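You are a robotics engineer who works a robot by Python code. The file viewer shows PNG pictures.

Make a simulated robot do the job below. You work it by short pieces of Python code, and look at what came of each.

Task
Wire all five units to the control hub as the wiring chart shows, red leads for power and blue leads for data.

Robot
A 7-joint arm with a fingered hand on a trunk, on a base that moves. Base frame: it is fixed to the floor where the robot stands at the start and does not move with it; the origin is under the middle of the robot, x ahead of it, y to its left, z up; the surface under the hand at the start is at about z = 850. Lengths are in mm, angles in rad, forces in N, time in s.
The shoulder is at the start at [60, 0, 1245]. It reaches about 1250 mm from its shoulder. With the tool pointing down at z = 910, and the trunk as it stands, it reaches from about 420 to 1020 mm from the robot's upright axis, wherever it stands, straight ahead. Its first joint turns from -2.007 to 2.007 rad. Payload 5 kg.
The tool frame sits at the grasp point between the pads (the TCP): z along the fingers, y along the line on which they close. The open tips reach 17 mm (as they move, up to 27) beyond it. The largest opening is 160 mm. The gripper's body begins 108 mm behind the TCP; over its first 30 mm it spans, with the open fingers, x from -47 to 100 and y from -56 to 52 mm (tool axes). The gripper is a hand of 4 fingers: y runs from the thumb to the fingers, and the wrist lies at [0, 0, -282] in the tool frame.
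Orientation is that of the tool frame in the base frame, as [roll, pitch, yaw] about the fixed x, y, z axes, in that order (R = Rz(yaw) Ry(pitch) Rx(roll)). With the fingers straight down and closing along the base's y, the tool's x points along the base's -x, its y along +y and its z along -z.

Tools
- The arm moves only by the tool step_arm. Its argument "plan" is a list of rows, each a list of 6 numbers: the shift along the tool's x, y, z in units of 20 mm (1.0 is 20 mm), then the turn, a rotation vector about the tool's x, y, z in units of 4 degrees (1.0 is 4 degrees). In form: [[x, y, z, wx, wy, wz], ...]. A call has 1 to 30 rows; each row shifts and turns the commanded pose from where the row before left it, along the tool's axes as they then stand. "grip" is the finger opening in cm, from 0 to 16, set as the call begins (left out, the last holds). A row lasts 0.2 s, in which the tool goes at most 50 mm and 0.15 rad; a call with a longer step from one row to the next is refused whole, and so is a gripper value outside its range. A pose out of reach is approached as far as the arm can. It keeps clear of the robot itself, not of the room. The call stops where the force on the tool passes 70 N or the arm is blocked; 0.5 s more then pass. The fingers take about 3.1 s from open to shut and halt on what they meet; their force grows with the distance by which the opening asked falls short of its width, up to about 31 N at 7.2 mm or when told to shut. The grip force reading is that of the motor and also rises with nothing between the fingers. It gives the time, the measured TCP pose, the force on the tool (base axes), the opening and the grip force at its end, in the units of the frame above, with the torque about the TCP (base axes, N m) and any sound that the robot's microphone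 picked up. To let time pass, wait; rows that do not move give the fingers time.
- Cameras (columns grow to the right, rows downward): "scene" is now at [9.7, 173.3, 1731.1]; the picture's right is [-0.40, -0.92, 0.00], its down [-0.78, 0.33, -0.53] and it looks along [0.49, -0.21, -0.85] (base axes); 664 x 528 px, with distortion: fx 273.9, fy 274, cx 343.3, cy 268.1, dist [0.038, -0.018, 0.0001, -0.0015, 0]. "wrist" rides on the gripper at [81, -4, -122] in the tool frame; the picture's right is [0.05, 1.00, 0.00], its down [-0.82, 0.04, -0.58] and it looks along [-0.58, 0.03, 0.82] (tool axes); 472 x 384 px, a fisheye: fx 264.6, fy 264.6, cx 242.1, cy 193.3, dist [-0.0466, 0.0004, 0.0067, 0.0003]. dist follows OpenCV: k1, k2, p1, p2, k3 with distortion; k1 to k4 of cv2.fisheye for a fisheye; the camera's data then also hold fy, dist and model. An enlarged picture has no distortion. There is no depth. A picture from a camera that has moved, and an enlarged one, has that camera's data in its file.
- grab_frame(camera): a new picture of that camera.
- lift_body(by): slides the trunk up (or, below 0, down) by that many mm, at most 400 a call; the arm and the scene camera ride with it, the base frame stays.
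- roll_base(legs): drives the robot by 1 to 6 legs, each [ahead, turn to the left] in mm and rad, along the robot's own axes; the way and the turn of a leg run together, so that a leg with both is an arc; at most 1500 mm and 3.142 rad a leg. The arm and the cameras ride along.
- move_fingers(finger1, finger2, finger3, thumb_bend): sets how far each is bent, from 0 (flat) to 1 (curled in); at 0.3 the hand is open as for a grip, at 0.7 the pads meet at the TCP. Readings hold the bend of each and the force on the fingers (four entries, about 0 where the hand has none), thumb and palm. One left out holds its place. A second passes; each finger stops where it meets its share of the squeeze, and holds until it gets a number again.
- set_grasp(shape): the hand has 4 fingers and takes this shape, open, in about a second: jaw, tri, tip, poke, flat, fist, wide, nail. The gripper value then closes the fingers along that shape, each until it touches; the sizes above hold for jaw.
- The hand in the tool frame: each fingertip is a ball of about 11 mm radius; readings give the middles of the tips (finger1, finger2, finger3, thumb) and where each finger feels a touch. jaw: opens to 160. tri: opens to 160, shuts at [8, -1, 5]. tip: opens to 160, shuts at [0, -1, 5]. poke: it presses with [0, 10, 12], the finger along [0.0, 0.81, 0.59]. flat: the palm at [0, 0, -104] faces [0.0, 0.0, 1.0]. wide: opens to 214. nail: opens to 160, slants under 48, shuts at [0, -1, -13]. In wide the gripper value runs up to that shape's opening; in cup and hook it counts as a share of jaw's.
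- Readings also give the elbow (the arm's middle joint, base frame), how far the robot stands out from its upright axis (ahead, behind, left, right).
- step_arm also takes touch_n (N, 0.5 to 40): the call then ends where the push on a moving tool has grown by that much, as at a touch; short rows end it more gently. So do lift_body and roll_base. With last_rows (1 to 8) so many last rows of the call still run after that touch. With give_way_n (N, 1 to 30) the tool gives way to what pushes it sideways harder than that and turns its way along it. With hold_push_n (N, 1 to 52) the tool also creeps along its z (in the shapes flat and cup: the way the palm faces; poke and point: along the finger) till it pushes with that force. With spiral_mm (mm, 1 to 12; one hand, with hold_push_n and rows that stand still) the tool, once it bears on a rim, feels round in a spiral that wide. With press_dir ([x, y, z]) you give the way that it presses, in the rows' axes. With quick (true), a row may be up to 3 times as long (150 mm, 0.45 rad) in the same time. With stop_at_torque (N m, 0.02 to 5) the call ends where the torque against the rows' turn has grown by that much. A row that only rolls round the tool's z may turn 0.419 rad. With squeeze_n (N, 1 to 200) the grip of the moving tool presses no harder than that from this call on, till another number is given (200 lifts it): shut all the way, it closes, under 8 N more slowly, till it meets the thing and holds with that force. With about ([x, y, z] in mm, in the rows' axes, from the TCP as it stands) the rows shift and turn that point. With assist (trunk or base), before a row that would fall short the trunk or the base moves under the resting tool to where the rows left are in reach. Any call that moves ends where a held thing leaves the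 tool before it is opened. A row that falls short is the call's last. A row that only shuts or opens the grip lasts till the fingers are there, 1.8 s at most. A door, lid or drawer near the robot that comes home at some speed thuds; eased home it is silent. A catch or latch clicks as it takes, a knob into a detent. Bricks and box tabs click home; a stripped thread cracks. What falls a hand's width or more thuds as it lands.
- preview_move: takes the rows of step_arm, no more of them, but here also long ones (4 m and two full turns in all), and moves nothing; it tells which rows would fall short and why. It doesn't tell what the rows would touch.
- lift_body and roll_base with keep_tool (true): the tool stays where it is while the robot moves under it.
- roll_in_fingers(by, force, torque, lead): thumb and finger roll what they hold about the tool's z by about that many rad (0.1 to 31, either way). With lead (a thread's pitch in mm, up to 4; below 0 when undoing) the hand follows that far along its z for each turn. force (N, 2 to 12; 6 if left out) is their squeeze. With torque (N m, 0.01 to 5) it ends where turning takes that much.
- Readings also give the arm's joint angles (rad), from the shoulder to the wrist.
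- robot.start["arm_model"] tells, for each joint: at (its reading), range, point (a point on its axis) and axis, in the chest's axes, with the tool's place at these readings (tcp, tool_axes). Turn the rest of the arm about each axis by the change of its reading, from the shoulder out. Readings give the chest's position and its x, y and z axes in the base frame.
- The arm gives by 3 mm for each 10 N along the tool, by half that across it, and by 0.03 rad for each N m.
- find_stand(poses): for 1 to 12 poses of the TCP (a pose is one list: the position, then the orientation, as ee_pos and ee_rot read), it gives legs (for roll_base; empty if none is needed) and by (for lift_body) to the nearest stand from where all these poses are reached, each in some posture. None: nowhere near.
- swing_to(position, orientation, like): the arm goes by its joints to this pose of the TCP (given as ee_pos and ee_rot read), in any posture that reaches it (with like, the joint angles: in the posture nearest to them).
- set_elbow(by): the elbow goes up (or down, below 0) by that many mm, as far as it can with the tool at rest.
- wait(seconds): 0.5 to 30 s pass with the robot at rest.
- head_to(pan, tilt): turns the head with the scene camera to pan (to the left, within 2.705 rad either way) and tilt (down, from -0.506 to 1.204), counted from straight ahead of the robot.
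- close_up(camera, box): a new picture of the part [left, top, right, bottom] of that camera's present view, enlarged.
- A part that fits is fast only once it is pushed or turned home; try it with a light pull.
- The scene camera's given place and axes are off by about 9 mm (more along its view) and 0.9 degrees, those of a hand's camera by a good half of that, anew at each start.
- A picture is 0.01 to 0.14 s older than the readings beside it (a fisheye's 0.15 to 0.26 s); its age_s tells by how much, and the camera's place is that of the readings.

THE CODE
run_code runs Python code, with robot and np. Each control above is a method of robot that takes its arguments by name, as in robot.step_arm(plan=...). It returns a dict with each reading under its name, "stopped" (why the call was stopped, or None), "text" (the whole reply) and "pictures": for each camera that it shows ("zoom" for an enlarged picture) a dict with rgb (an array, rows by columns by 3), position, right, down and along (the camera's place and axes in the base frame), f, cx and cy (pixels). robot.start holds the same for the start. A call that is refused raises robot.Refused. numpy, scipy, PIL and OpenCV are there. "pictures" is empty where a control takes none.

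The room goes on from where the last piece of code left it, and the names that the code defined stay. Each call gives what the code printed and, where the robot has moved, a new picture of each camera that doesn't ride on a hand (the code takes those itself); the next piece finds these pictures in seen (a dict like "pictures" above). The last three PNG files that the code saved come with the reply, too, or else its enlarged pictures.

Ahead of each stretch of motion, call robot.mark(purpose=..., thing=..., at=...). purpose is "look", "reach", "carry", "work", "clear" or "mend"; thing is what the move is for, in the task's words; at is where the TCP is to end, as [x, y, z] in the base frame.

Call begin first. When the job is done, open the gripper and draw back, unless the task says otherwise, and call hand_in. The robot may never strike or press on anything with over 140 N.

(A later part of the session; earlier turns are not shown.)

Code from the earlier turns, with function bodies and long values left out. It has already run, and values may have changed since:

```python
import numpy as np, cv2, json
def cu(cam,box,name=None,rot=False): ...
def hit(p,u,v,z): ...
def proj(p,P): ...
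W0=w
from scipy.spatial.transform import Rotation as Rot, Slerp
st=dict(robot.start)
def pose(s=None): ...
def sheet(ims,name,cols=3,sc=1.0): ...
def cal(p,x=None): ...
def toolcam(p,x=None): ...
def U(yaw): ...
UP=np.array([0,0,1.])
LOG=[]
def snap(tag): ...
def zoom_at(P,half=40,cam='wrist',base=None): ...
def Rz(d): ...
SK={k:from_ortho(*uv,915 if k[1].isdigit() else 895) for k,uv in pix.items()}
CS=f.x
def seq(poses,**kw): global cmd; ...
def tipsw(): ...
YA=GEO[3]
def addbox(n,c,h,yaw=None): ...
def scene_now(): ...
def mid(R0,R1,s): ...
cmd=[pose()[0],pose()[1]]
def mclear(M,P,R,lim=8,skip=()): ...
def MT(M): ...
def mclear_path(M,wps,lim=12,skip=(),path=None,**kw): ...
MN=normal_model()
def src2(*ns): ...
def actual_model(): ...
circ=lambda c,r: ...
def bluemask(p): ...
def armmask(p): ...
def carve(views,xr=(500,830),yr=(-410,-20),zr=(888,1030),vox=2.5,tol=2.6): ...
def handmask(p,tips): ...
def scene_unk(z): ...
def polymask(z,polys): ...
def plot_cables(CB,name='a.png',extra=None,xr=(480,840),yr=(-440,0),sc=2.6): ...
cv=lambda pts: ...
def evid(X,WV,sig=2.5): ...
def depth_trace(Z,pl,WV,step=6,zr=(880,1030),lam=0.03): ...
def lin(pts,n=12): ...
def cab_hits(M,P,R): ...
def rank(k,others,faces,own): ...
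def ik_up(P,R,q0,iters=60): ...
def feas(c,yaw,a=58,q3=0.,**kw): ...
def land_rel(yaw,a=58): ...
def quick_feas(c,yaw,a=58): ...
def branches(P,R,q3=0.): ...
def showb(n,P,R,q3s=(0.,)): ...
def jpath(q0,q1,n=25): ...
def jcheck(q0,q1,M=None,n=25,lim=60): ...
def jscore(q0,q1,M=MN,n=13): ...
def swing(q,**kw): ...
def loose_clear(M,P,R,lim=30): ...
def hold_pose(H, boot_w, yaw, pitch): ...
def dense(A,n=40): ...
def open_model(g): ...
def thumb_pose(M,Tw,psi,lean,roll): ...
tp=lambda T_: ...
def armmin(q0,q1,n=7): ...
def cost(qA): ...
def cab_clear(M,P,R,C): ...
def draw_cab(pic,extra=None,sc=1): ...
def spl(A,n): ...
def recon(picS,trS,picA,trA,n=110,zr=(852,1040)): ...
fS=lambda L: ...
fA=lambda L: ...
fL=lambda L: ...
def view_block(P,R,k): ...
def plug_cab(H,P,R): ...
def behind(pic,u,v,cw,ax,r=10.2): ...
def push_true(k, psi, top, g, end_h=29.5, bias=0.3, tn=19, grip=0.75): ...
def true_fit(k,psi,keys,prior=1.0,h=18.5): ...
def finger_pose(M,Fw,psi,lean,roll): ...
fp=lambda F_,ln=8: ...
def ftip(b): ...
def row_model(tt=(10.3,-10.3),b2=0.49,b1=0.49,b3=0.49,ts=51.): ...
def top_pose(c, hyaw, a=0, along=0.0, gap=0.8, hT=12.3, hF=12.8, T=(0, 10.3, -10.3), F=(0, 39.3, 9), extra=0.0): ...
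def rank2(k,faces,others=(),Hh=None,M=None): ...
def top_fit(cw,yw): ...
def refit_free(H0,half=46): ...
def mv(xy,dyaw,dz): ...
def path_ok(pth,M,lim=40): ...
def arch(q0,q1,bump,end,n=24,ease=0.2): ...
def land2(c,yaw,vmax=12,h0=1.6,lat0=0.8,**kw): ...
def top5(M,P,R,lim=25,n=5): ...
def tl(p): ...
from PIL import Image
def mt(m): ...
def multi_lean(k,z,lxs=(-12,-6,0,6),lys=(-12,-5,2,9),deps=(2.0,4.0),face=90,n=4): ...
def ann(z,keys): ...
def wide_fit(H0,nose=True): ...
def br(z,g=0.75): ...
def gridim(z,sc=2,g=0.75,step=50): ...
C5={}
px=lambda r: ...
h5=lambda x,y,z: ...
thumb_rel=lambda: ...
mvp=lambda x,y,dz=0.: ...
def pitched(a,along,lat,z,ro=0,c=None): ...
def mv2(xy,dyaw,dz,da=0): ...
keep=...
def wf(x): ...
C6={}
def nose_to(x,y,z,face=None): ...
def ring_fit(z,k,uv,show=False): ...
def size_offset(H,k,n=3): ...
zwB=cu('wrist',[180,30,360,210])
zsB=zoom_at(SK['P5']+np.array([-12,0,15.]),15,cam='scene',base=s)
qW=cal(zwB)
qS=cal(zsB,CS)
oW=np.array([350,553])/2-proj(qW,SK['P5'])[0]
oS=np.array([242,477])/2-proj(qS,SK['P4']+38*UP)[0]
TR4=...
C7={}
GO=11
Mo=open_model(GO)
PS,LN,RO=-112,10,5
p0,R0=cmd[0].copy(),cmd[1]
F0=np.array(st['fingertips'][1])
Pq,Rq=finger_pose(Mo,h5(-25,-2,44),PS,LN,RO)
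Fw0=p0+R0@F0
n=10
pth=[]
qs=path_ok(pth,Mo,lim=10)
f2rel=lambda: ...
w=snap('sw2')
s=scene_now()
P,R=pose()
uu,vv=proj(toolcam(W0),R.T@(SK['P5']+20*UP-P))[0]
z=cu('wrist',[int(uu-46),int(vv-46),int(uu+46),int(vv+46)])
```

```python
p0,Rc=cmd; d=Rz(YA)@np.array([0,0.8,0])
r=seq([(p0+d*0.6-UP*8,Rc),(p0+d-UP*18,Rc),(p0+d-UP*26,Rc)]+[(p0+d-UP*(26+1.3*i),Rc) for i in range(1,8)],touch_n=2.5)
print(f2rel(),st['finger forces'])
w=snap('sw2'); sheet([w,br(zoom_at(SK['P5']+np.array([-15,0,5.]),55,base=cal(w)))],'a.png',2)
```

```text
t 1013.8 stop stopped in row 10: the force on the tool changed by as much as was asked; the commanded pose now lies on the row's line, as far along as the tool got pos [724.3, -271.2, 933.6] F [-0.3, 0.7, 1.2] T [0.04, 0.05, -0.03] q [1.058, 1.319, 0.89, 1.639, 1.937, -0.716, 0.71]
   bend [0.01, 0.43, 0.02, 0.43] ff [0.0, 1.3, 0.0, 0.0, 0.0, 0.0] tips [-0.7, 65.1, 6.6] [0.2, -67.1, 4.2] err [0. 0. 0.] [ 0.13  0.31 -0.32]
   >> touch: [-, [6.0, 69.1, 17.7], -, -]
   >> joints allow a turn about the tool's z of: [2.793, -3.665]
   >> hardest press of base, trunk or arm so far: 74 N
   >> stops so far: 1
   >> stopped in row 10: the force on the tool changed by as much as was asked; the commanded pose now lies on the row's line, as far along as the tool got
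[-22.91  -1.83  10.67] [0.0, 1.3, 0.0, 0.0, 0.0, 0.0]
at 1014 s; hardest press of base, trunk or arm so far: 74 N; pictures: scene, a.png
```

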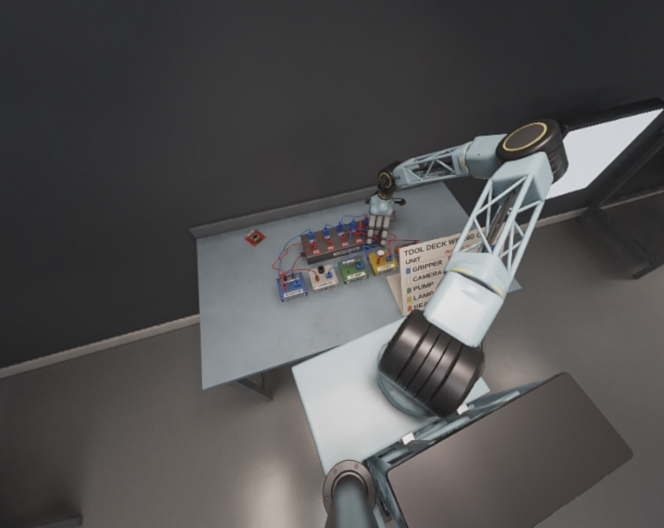

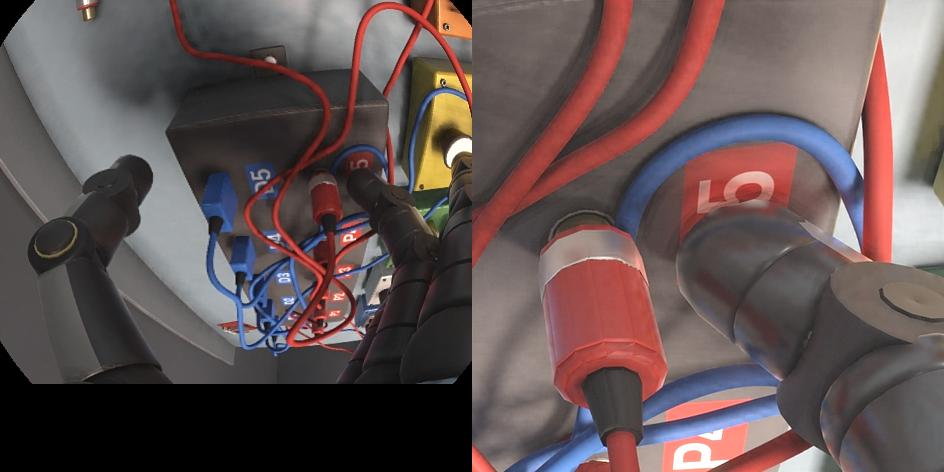

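```python
p0,Rc=cmd; t0=f2rel(); mvp=lambda x,y,dz=0.:(p0+Rz(YA)@np.array([x-t0[0],y-t0[1],0])+dz*UP,Rc)
pth=[mvp(*p_) for p_ in ((-25,-3,1.0),(-29,-5.5,1.1),(-33,-7.5,1.1),(-37,-9,1.0),(-41,-10,0.7),(-45,-11,0),(-49,-12,-1.6),(-53,-12.5,-3.6),(-57,-13,-4.5),(-61,-13,-4.5))]
print(mclear_path(Mo,None,path=pth,lim=14))
r=seq(pth,touch_n=6); print(f2rel())
w=snap('sw2'); sheet([w,br(zoom_at(SK['P5']+np.array([-25,0,5.]),62,base=cal(w)))],'a.png',2)
```

```text
{'f2/hub': (-3.3, '1/10'), 'f2/plugP5': (8.3, '1/10'), 'thumb/hub': (6.2, '9/10'), 'f1/plugLd': (9.7, '10/10'), 'f1/bootLd': (8.4, '10/10')}
t 1016.1 stop None pos [685.3, -277.7, 929.7] F [0.6, 0.9, 0.9] T [0.02, 0.01, -0.06] q [1.108, 1.29, 0.86, 1.731, 1.899, -0.661, 0.744]
   bend [0.01, 0.42, 0.02, 0.43] ff [0.0, 0.0, 0.0, 0.1, 0.0, 0.0] tips [0.1, 66.1, 6.3] [0.2, -67.1, 4.2] err [0.07 0.49 0.6 ] [-0.03  0.07 -0.37]
   >> joints allow a turn about the tool's z of: [2.793, -3.665]
   >> hardest press of base, trunk or arm so far: 74 N
   >> stops so far: 1
[-62.12 -13.01   6.52]
at 1016 s; hardest press of base, trunk or arm so far: 74 N; pictures: scene, a.png
```

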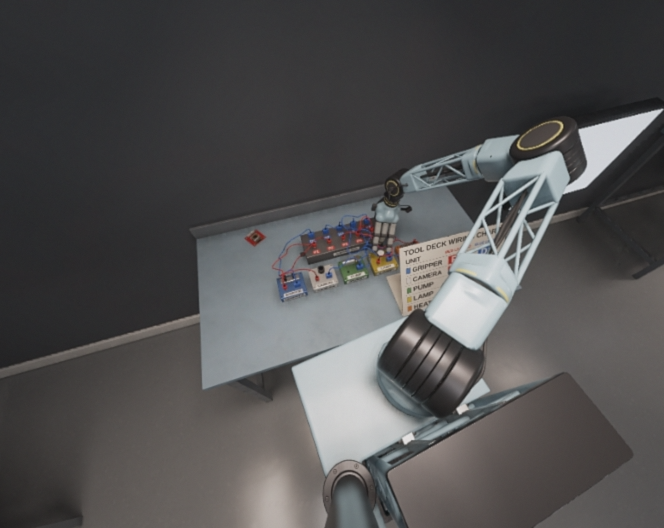

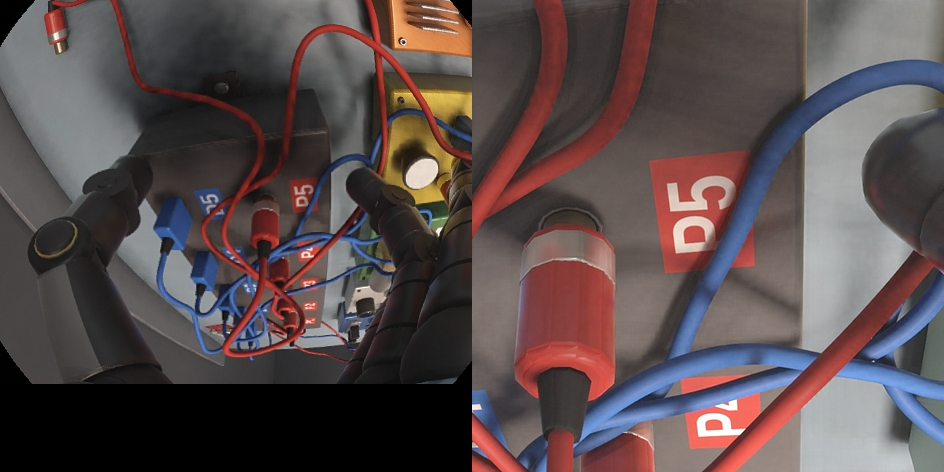

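```python
import time
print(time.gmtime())
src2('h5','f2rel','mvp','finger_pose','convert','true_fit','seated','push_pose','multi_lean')
print(st())
print(f2rel())
```

```text
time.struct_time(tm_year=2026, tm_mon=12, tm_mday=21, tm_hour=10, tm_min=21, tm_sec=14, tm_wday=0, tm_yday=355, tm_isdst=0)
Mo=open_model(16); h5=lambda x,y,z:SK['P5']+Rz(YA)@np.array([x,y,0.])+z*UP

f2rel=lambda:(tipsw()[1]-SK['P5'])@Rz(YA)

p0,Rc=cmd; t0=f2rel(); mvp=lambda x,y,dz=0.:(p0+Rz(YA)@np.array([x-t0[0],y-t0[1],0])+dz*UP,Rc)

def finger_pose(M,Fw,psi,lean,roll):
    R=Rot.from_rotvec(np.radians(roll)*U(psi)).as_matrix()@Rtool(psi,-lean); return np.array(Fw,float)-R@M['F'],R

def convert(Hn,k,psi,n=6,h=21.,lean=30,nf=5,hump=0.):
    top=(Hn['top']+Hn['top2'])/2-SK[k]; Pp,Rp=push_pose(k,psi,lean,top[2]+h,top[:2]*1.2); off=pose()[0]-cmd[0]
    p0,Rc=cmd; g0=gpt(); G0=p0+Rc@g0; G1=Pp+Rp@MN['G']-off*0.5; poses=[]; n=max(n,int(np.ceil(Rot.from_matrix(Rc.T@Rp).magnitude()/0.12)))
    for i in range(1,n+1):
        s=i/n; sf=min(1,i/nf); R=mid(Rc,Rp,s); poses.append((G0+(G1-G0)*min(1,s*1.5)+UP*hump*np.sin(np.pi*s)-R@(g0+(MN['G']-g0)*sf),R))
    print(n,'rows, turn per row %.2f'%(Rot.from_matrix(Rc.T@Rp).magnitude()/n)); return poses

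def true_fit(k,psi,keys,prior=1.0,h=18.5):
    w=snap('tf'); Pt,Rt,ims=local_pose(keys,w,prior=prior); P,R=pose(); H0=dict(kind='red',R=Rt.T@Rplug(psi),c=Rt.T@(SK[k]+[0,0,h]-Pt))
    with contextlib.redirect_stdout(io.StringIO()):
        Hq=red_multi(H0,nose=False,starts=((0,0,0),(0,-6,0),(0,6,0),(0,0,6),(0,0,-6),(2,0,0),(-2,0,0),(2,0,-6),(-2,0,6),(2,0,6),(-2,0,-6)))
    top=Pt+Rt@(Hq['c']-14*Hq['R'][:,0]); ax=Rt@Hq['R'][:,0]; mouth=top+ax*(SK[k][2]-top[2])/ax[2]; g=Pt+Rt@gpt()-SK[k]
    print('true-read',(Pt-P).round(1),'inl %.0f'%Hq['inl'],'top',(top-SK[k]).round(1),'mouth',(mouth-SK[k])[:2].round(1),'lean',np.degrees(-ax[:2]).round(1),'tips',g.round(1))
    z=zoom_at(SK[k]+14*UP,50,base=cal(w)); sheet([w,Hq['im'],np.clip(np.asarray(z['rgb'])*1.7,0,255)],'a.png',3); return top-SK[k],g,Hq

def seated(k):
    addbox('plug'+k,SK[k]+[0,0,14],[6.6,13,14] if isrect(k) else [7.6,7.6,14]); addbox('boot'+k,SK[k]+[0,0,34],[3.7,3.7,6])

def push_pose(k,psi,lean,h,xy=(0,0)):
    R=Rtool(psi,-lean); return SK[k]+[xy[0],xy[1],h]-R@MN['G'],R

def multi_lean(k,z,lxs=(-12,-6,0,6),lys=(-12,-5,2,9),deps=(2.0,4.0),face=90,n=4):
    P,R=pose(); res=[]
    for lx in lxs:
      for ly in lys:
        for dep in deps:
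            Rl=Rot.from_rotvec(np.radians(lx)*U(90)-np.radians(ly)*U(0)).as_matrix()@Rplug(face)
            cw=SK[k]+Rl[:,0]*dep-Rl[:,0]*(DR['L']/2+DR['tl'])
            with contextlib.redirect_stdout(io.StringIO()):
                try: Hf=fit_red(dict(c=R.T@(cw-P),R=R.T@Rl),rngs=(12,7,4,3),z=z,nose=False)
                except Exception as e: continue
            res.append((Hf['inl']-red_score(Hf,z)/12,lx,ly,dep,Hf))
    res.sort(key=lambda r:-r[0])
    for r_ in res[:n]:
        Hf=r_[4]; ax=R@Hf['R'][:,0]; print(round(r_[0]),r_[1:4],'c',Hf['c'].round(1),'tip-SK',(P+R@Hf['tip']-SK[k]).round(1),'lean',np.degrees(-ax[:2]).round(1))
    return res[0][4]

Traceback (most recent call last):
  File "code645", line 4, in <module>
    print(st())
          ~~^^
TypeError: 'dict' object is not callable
at 1016 s; hardest press of base, trunk or arm so far: 74 N; pictures: none, as the robot has not moved
```

```python
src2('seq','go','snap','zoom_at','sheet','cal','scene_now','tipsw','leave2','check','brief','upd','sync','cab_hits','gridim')
print(f2rel(), pose()[0], cmd[0])
w=snap('x'); z=zoom_at(SK['P5']+10*UP,90,base=cal(w))
s=scene_now()
```

```text
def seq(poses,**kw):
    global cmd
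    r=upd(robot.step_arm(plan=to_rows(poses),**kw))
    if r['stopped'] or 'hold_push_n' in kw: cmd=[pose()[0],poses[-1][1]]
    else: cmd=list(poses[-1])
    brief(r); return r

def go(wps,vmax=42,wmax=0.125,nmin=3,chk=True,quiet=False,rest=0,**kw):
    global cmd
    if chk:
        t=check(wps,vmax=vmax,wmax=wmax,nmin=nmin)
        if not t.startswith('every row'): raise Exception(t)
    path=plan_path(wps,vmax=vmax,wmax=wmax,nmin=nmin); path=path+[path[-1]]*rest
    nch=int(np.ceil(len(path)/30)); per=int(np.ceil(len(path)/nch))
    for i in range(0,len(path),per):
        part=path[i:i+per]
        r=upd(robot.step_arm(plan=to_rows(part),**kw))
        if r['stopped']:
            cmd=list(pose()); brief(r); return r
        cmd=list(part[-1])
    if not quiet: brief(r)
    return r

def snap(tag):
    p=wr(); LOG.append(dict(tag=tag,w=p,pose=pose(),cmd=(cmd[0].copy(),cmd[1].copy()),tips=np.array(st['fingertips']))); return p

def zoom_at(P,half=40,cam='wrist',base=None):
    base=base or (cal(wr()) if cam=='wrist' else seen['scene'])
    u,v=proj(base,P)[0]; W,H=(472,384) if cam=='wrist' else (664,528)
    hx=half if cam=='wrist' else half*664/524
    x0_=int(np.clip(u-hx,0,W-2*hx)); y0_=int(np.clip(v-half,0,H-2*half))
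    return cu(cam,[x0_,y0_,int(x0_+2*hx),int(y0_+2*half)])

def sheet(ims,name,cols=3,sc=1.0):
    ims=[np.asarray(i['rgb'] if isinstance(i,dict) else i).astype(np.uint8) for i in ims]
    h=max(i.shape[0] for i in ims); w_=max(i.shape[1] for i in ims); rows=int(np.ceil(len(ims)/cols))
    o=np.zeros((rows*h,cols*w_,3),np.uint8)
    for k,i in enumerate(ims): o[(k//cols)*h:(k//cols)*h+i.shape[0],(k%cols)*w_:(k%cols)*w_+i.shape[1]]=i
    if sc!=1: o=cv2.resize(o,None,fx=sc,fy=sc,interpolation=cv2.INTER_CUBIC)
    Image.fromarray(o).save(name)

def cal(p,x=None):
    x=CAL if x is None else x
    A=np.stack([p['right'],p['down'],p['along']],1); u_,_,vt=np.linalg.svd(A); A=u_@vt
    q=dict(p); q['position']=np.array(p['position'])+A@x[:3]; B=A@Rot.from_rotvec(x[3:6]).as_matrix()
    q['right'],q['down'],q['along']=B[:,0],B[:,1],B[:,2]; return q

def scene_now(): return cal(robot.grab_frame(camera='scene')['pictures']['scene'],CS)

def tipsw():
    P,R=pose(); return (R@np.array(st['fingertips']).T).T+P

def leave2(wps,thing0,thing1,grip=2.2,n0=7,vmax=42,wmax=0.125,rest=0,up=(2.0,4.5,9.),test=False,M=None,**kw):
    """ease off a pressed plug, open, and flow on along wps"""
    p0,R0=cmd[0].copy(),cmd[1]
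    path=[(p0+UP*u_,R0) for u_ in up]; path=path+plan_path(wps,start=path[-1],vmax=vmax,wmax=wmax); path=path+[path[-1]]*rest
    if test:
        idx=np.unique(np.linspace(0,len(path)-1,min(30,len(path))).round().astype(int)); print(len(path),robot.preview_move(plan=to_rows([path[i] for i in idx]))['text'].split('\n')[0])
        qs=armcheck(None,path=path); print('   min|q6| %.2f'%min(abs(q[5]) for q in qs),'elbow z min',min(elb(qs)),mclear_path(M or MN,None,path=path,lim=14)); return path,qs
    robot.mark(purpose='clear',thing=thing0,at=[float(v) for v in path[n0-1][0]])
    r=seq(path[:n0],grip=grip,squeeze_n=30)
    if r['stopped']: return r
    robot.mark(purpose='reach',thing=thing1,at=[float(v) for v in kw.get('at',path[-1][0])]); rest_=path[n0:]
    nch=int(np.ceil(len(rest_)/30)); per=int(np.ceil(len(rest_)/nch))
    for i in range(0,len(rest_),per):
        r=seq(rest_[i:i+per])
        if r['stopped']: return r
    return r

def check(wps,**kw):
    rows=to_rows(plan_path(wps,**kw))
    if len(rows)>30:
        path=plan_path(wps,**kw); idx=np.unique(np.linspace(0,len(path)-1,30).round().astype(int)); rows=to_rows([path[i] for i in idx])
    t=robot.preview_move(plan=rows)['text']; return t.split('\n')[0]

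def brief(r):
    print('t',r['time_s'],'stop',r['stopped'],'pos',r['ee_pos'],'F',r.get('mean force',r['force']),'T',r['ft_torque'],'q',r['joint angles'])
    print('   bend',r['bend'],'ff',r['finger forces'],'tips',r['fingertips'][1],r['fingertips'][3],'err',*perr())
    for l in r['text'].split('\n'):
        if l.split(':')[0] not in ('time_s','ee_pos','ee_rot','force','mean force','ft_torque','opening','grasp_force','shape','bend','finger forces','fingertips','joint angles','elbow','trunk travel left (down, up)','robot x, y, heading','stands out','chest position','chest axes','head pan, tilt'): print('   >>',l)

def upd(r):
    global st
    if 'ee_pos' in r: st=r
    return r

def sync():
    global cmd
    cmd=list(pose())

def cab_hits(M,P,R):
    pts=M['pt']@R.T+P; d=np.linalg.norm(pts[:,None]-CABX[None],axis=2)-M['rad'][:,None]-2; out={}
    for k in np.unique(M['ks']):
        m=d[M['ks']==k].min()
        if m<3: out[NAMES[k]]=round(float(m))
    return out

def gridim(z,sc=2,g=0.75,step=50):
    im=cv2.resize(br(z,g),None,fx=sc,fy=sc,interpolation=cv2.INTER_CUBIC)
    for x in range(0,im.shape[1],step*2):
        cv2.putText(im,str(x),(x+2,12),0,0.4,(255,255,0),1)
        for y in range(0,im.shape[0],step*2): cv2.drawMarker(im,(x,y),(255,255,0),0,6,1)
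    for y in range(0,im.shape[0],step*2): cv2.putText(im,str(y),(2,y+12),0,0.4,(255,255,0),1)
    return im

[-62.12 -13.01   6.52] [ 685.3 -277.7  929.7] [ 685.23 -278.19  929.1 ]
at 1016 s; hardest press of base, trunk or arm so far: 74 N; pictures: 2719_zoom.png
```

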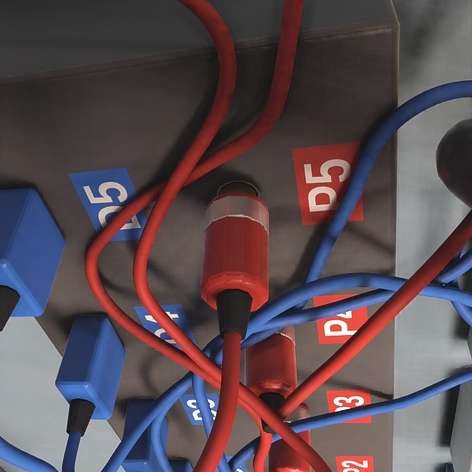

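```python
zs=zoom_at((SK['P5']+SK['D3'])/2+[20,-40,0],60,cam='scene',base=s)
sheet([cv2.resize(br(w,0.8),None,fx=2,fy=2,interpolation=cv2.INTER_CUBIC)],'a.png',1)
Image.fromarray(br(zs,0.8)).save('b.png')
print(tipsw().round(1), st['fingertips'], st['opening'])
for t_ in tipsw(): print(((t_-SK['P5'])@Rz(YA)).round(1))
print({k:((v-SK['P5'])@Rz(YA)).round(0).tolist() for k,v in SK.items()})
```

```text
[[ 557.8 -260.1  928. ]
 [ 625.3 -251.9  917.8]
 [ 581.3 -205.1  936.9]
 [ 747.7 -302.8  931.3]] [[30.2, 124.3, -14.5], [0.1, 66.1, 6.3], [-30.2, 122.7, -12.8], [0.2, -67.1, 4.2]] 109.7
[-128.3  -28.4   16.7]
[-62.1 -13.    6.5]
[-110.9   28.8   25.6]
[ 65.  -50.3  20. ]
{'P1': [0.0, 264.0, 0.0], 'D1': [62.0, 264.0, 0.0], 'Gp': [-151.0, 428.0, -24.0], 'Gd': [-151.0, 378.0, -24.0], 'P2': [0.0, 198.0, 0.0], 'D2': [62.0, 198.0, 0.0], 'Cp': [-151.0, 293.0, -24.0], 'Cd': [-151.0, 243.0, -24.0], 'P3': [0.0, 132.0, 0.0], 'D3': [62.0, 132.0, 0.0], 'Up': [-151.0, 158.0, -24.0], 'Ud': [-151.0, 108.0, -24.0], 'P4': [0.0, 66.0, 0.0], 'D4': [62.0, 66.0, 0.0], 'Lp': [-151.0, 23.0, -24.0], 'Ld': [-151.0, -27.0, -24.0], 'P5': [0.0, 0.0, 0.0], 'D5': [62.0, -0.0, 0.0], 'Hp': [-151.0, -112.0, -24.0], 'Hd': [-151.0, -162.0, -24.0]}
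at 1016 s; hardest press of base, trunk or arm so far: 74 N; pictures: a.png, b.png
```

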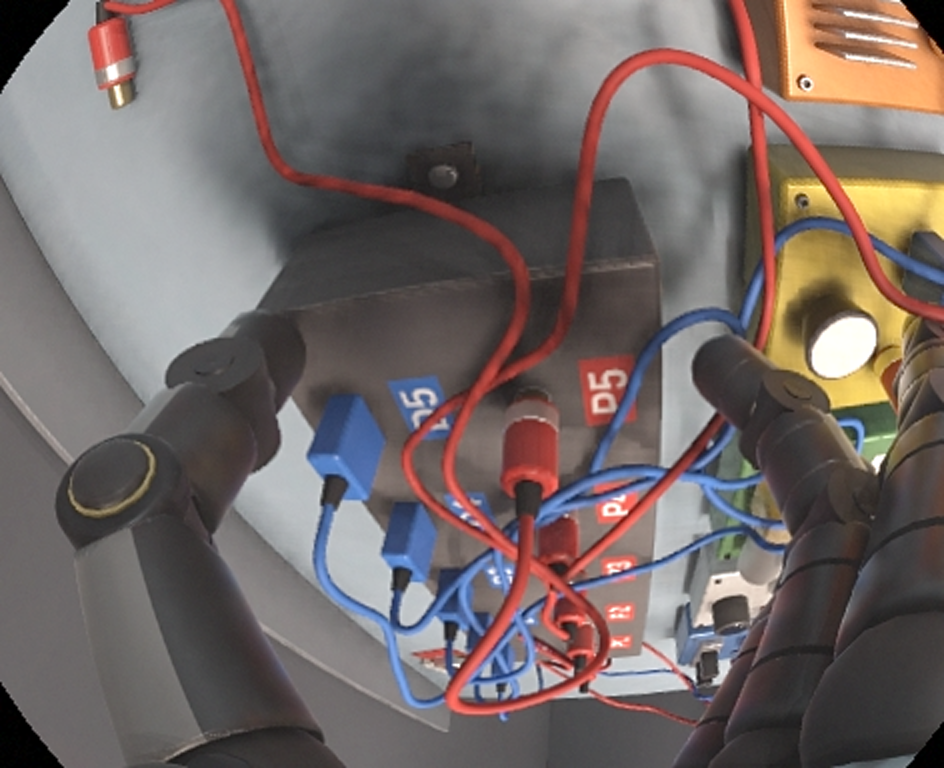

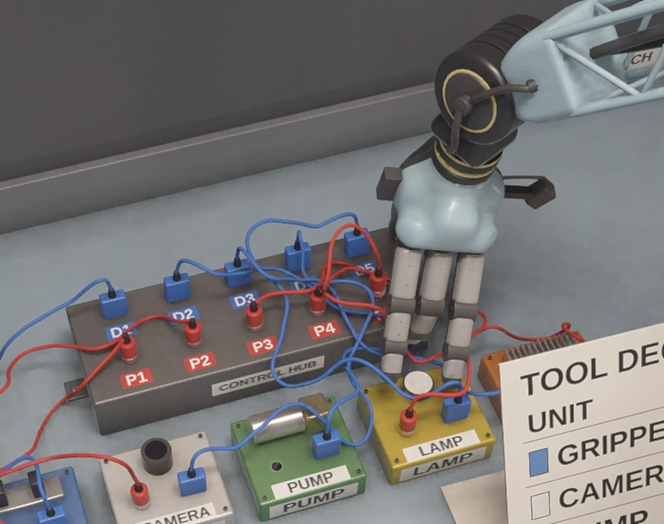

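```python
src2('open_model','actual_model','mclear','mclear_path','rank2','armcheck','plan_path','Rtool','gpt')
print(MN.keys(), MN['G'], Mo['F'] if 'F' in Mo else None)
Ma=actual_model()
print(mclear(Ma,*pose()))
```

```text
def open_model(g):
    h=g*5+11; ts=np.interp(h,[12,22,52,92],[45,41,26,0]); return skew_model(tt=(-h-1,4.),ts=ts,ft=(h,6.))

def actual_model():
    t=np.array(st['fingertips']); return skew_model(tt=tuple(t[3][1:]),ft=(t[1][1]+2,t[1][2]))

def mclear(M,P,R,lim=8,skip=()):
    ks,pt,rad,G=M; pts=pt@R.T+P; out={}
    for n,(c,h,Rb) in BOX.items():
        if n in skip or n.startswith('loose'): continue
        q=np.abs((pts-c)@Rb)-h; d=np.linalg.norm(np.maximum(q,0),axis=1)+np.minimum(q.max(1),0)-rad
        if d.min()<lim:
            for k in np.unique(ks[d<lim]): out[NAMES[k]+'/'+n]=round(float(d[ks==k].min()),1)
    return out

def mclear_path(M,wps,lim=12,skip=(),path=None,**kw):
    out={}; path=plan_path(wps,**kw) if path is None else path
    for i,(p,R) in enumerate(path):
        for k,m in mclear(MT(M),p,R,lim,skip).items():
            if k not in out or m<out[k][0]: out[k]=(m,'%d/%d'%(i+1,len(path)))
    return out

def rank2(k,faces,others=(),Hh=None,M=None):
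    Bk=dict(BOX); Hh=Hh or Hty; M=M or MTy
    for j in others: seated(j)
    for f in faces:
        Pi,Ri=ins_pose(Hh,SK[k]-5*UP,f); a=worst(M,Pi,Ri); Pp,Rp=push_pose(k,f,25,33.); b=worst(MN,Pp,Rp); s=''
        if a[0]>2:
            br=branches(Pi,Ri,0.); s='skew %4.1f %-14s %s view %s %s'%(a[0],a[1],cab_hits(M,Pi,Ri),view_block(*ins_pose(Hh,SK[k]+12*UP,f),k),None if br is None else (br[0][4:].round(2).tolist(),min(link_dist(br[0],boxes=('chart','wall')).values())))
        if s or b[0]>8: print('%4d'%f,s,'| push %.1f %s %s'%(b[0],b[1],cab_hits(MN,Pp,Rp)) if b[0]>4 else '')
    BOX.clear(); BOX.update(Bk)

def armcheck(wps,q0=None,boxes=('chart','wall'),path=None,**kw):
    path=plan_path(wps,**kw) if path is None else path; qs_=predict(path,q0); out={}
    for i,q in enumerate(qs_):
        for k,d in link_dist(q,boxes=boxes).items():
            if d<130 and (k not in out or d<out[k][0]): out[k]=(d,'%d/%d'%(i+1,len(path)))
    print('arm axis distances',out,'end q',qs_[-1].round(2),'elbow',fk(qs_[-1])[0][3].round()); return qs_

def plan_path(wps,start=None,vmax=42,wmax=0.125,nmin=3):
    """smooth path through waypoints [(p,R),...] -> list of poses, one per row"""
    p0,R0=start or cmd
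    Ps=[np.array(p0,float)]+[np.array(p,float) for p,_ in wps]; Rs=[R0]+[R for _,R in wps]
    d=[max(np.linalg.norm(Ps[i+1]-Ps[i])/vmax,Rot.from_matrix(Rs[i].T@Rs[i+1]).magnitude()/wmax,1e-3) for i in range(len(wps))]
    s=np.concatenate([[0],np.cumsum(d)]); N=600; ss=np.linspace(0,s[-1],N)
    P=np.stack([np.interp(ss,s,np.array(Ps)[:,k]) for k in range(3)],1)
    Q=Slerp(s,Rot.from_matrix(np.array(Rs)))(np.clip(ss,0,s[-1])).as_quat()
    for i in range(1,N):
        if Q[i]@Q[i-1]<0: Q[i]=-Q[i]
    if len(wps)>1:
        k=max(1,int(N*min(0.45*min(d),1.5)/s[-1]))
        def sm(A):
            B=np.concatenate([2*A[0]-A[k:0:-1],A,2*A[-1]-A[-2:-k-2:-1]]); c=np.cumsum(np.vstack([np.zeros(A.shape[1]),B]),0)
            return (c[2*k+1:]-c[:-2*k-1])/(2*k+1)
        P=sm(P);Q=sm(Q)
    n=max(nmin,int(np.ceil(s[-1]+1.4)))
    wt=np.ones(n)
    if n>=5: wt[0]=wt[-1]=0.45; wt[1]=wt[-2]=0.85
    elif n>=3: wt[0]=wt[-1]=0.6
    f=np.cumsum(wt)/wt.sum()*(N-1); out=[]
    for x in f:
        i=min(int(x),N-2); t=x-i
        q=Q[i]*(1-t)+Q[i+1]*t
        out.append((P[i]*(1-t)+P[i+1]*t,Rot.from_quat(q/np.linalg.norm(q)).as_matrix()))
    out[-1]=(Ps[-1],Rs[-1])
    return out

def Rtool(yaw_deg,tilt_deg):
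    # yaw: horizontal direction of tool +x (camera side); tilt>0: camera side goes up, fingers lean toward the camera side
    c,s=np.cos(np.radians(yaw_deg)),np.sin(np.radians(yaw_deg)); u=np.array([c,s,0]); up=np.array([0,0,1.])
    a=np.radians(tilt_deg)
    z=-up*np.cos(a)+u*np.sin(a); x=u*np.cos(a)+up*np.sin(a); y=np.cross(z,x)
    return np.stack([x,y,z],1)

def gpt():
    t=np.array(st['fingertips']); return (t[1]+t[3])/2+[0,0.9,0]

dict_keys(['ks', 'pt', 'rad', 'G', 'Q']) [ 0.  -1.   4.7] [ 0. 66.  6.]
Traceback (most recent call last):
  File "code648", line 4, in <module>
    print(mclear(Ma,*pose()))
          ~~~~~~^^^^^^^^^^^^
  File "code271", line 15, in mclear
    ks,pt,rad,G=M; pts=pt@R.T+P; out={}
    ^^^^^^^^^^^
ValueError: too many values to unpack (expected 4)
at 1016 s; hardest press of base, trunk or arm so far: 74 N; pictures: none, as the robot has not moved
```

```python
p0,Rc=cmd; t0=f2rel(); mvp=lambda x,y,dz=0.:(p0+Rz(YA)@np.array([x-t0[0],y-t0[1],0])+dz*UP,Rc)
path=[mvp(-59,-13,1),mvp(-55,-13,2.5),mvp(-50,-13,4.5),mvp(-45,-13,7),mvp(-41,-13,10),mvp(-38,-13,15),mvp(-37,-13,23),mvp(-37,-13,33),mvp(-38,-13,41),mvp(-39,-13,45)]
print(mclear_path(Mo,None,path=path,lim=10))
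robot.mark(purpose='clear',thing='blue lead at P5',at=[float(v) for v in path[-1][0]])
r=seq(path+[path[-1]],touch_n=8)
w=snap('x'); z=zoom_at(SK['P5']+10*UP,70,base=cal(w))
sheet([w,br(z,0.8)],'a.png',2); print(f2rel())
```

```text
{'f2/hub': (1.5, '5/10'), 'thumb/hub': (7.2, '1/10')}
t 1019.0 stop None pos [707.7, -279.9, 974.4] F [0.1, 0.0, 0.2] T [0.01, 0.0, -0.04] q [1.11, 1.255, 0.92, 1.7, 1.969, -0.733, 0.696]
   bend [0.01, 0.42, 0.02, 0.43] ff [0.0, 0.0, 0.0, 0.0, 0.1, 0.0] tips [0.1, 66.1, 6.3] [0.2, -67.1, 4.2] err [-0.51  0.78  0.3 ] [-0.03  0.07 -0.37]
   >> joints allow a turn about the tool's z of: [2.793, -3.665]
   >> hardest press of base, trunk or arm so far: 74 N
   >> stops so far: 1
[-39.61 -12.77  51.22]
at 1019 s; hardest press of base, trunk or arm so far: 74 N; pictures: scene, a.png
```

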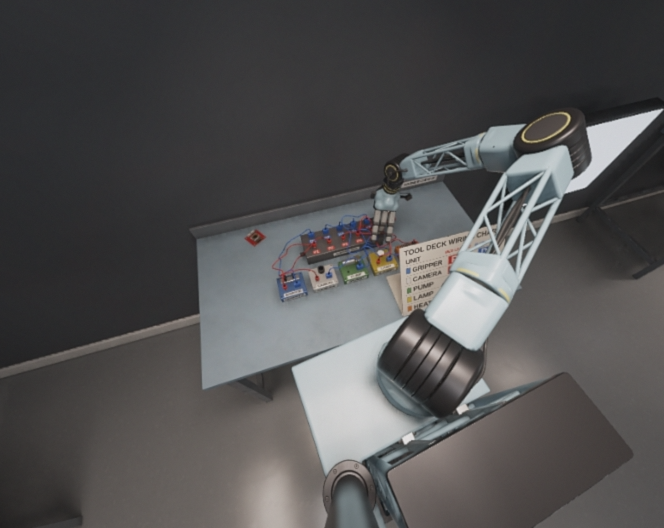

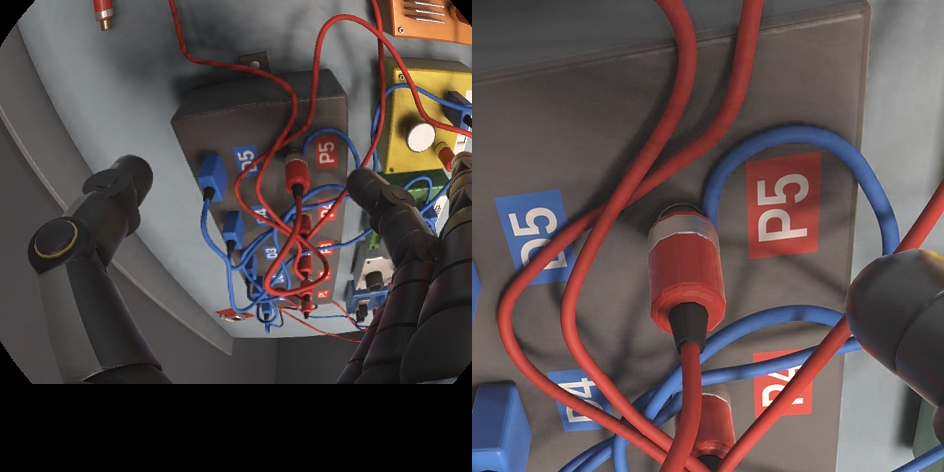

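```python
z=zoom_at(SK['P5']+6*UP,32,base=cal(w)); zc=cal(z)
im=cv2.resize(br(z,0.7),None,fx=2,fy=2,interpolation=cv2.INTER_CUBIC)
for r_,zz,c_ in((4.2,0,(0,255,0)),(7.6,0,(255,255,0)),(7.6,4,(0,255,255))):
    for a in range(0,360,10):
        u=proj(zc,SK['P5']+r_*U(a)+zz*UP)[0]*2; cv2.circle(im,(int(u[0]),int(u[1])),1,c_,-1)
Image.fromarray(im).save('a.png')
s=scene_now(); zs=zoom_at(SK['P5']+[-15,15,0],22,cam='scene',base=s); Image.fromarray(br(zs,0.8)).save('b.png')
```

```text
at 1019 s; hardest press of base, trunk or arm so far: 74 N; pictures: a.png, b.png
```

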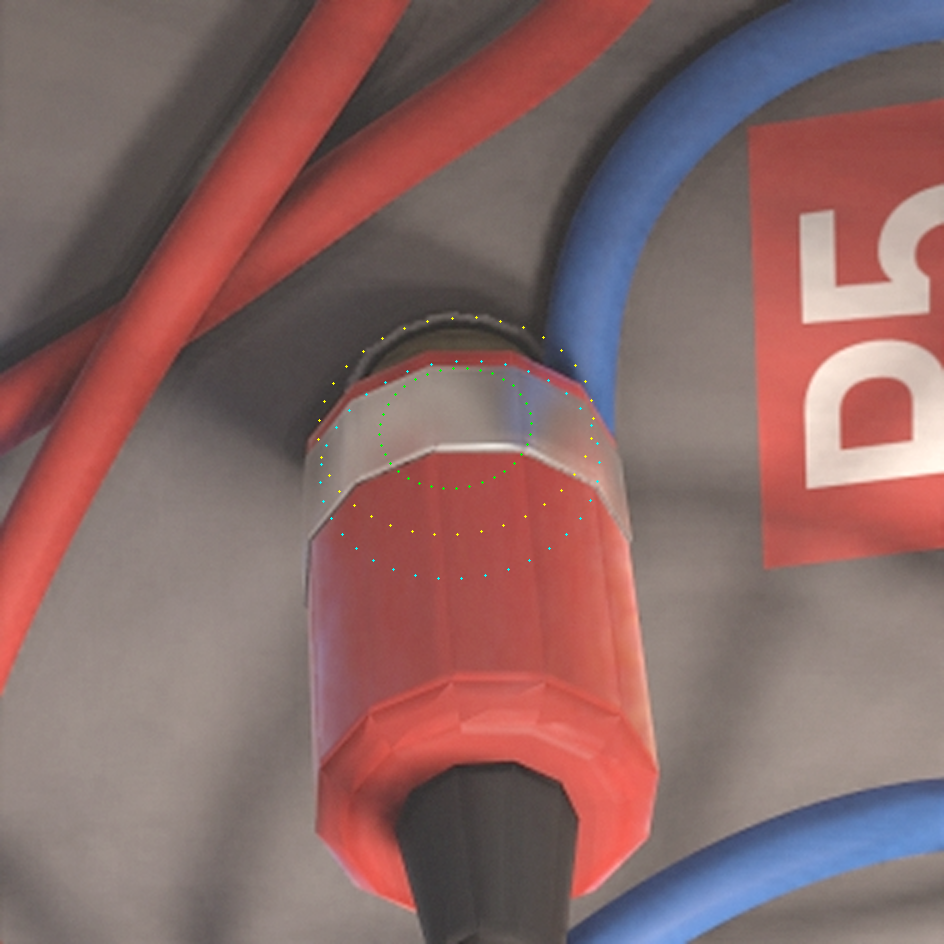

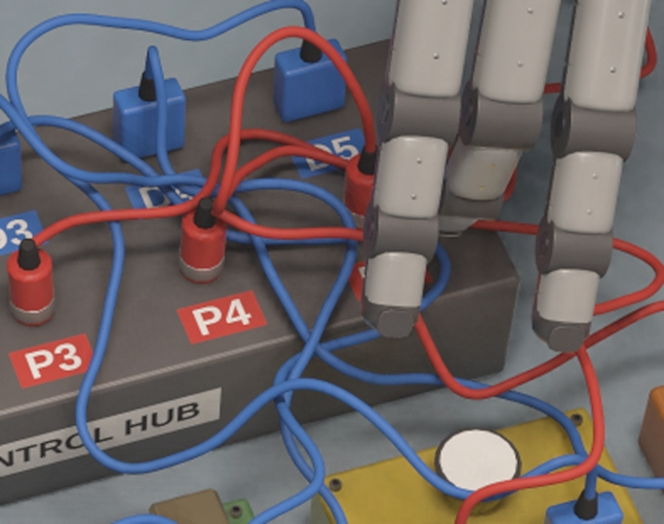

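```python
print(len(LOG)); 
for i in range(len(LOG)-22,len(LOG)):
    L=LOG[i]; print(i,L['tag'],((L['pose'][0]-SK['P5'])@Rz(YA)).round(0),L['tips'][1].round(0),L['tips'][3].round(0))
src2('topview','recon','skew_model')
```

```text
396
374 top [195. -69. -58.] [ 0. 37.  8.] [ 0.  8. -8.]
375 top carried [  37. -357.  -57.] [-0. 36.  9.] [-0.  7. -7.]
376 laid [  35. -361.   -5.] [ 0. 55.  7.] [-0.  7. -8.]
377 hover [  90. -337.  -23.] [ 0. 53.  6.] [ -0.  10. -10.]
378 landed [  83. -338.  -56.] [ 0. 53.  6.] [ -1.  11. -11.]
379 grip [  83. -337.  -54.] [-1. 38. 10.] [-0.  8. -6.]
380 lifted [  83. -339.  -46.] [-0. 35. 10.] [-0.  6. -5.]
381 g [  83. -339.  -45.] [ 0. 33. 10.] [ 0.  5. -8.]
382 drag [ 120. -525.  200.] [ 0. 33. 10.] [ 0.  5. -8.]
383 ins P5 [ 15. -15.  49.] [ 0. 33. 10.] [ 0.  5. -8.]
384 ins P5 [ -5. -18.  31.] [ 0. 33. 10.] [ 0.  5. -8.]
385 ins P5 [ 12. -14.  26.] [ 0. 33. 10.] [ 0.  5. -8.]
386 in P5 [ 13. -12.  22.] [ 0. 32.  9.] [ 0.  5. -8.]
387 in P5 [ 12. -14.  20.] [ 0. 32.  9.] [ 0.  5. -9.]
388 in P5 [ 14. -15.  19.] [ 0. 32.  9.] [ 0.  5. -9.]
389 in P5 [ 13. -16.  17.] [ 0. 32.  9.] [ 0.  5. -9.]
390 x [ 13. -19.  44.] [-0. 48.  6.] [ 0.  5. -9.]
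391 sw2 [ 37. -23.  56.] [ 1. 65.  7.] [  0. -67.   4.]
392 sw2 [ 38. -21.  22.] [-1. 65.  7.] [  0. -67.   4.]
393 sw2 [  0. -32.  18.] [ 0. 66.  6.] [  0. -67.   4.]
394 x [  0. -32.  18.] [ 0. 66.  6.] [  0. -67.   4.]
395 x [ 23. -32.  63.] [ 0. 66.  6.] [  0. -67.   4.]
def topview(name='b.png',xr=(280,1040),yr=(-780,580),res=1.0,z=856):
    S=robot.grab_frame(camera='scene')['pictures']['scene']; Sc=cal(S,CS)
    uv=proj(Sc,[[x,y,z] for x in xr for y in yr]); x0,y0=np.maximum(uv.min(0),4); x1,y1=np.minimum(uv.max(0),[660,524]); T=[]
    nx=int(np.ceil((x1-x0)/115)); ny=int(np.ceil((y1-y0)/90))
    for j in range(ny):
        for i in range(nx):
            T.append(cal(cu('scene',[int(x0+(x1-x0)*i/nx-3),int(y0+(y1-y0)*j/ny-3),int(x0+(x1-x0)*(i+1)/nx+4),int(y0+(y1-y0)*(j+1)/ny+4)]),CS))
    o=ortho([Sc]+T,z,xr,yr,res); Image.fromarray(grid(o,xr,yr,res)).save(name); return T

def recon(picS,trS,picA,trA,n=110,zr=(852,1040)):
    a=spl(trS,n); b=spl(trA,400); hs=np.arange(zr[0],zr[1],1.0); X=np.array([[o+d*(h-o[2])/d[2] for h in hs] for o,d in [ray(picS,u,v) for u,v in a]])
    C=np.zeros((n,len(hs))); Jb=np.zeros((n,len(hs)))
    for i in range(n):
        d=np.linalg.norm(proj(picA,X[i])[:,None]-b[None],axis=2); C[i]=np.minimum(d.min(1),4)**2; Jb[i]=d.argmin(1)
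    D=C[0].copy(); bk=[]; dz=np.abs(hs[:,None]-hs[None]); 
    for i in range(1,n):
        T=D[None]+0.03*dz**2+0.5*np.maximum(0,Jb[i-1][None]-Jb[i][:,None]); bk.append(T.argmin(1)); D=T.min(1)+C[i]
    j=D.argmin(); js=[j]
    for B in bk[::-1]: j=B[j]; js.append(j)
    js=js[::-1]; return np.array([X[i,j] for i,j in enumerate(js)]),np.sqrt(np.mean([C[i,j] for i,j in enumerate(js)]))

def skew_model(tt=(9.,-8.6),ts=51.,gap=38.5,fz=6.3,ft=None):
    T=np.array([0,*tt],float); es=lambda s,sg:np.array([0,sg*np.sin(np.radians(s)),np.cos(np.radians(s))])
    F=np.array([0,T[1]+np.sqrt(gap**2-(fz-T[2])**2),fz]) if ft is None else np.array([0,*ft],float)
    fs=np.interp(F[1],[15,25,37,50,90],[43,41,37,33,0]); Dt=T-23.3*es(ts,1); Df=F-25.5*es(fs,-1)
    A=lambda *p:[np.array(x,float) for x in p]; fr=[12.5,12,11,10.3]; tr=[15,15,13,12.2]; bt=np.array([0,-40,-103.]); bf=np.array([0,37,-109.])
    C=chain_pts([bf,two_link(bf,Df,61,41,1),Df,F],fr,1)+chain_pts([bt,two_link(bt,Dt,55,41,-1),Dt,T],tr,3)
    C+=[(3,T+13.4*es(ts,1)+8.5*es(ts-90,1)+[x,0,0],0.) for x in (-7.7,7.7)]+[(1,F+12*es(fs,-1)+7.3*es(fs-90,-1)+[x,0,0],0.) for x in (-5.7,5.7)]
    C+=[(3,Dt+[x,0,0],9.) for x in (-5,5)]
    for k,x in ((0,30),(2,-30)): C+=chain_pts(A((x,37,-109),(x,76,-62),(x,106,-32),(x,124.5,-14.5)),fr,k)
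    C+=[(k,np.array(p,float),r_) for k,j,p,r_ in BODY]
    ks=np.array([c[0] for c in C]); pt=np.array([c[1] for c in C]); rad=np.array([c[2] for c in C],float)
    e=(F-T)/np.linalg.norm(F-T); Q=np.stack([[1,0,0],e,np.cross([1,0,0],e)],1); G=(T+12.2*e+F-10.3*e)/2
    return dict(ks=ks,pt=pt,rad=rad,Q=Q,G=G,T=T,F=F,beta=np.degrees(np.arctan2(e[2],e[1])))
at 1019 s; hardest press of base, trunk or arm so far: 74 N; pictures: none, as the robot has not moved
```

```python
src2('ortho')
def hubortho(p,zz=2.,xr=(-110,60),yr=(-70,100),res=0.4):
    xs=np.arange(xr[1],xr[0],-res); ys=np.arange(yr[1],yr[0],-res); X,Y=np.meshgrid(xs,ys,indexing='ij')
    Pw=SK['P5']+np.stack([X,Y,0*X],-1).reshape(-1,3)@Rz(YA).T+zz*UP
    uv=proj(p,Pw).reshape(X.shape+(2,)).astype(np.float32); im=cv2.remap(np.asarray(p['rgb']).astype(np.uint8),uv[...,0],uv[...,1],cv2.INTER_CUBIC)
    im=np.ascontiguousarray(br(im,0.75))
    for x in range(-100,61,20):
        for y in range(-60,101,20):
            cv2.drawMarker(im,(int((yr[1]-y)/res),int((xr[1]-x)/res)),(255,255,0) if (x or y) else (0,255,0),0,5,1)
    return im
ims=[]
for i in (382,383,384,385,386,389,390,391,392,393,394,395):
    im=hubortho(cal(LOG[i]['w'])); cv2.putText(im,str(i),(5,20),0,0.6,(255,255,255),2); ims.append(im)
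sheet(ims,'a.png',4)
```

```text
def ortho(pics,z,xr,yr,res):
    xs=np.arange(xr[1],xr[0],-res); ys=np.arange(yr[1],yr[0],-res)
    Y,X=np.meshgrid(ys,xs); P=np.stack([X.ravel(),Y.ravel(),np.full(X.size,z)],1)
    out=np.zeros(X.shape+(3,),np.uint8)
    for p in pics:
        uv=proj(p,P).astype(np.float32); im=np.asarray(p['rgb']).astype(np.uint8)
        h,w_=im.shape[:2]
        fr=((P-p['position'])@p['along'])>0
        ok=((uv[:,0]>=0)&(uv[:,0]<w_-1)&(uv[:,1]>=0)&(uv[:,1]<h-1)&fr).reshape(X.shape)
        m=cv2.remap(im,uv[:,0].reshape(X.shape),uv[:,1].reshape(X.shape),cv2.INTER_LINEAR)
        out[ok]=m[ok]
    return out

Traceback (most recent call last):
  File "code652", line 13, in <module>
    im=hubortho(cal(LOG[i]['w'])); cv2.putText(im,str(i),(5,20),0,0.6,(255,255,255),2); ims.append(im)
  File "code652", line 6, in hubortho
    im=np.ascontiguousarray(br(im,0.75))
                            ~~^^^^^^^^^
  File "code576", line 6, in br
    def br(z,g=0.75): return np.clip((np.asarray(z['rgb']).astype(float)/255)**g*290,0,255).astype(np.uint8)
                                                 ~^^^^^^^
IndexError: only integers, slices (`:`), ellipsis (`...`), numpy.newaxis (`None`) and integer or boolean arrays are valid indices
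at 1019 s; hardest press of base, trunk or arm so far: 74 N; pictures: none, as the robot has not moved
```

```python
def hubortho(p,zz=2.,xr=(-110,60),yr=(-70,100),res=0.4):
    xs=np.arange(xr[1],xr[0],-res); ys=np.arange(yr[1],yr[0],-res); X,Y=np.meshgrid(xs,ys,indexing='ij')
    Pw=SK['P5']+np.stack([X,Y,0*X],-1).reshape(-1,3)@Rz(YA).T+zz*UP
    uv=proj(p,Pw).reshape(X.shape+(2,)).astype(np.float32); im=cv2.remap(np.asarray(p['rgb']).astype(np.uint8),uv[...,0],uv[...,1],cv2.INTER_CUBIC)
    im=np.ascontiguousarray(br(dict(rgb=im),0.75))
    for x in range(-100,61,20):
        for y in range(-60,101,20):
            cv2.drawMarker(im,(int((yr[1]-y)/res),int((xr[1]-x)/res)),(255,255,0) if (x or y) else (0,255,0),0,5,1)
    return im
ims=[]
for i in (382,383,384,385,386,389,390,391,392,393,394,395):
    im=hubortho(cal(LOG[i]['w'])); cv2.putText(im,str(i),(5,20),0,0.6,(255,255,255),2); ims.append(im)
sheet(ims,'a.png',4)
```

```text
at 1019 s; hardest press of base, trunk or arm so far: 74 N; pictures: a.png
```

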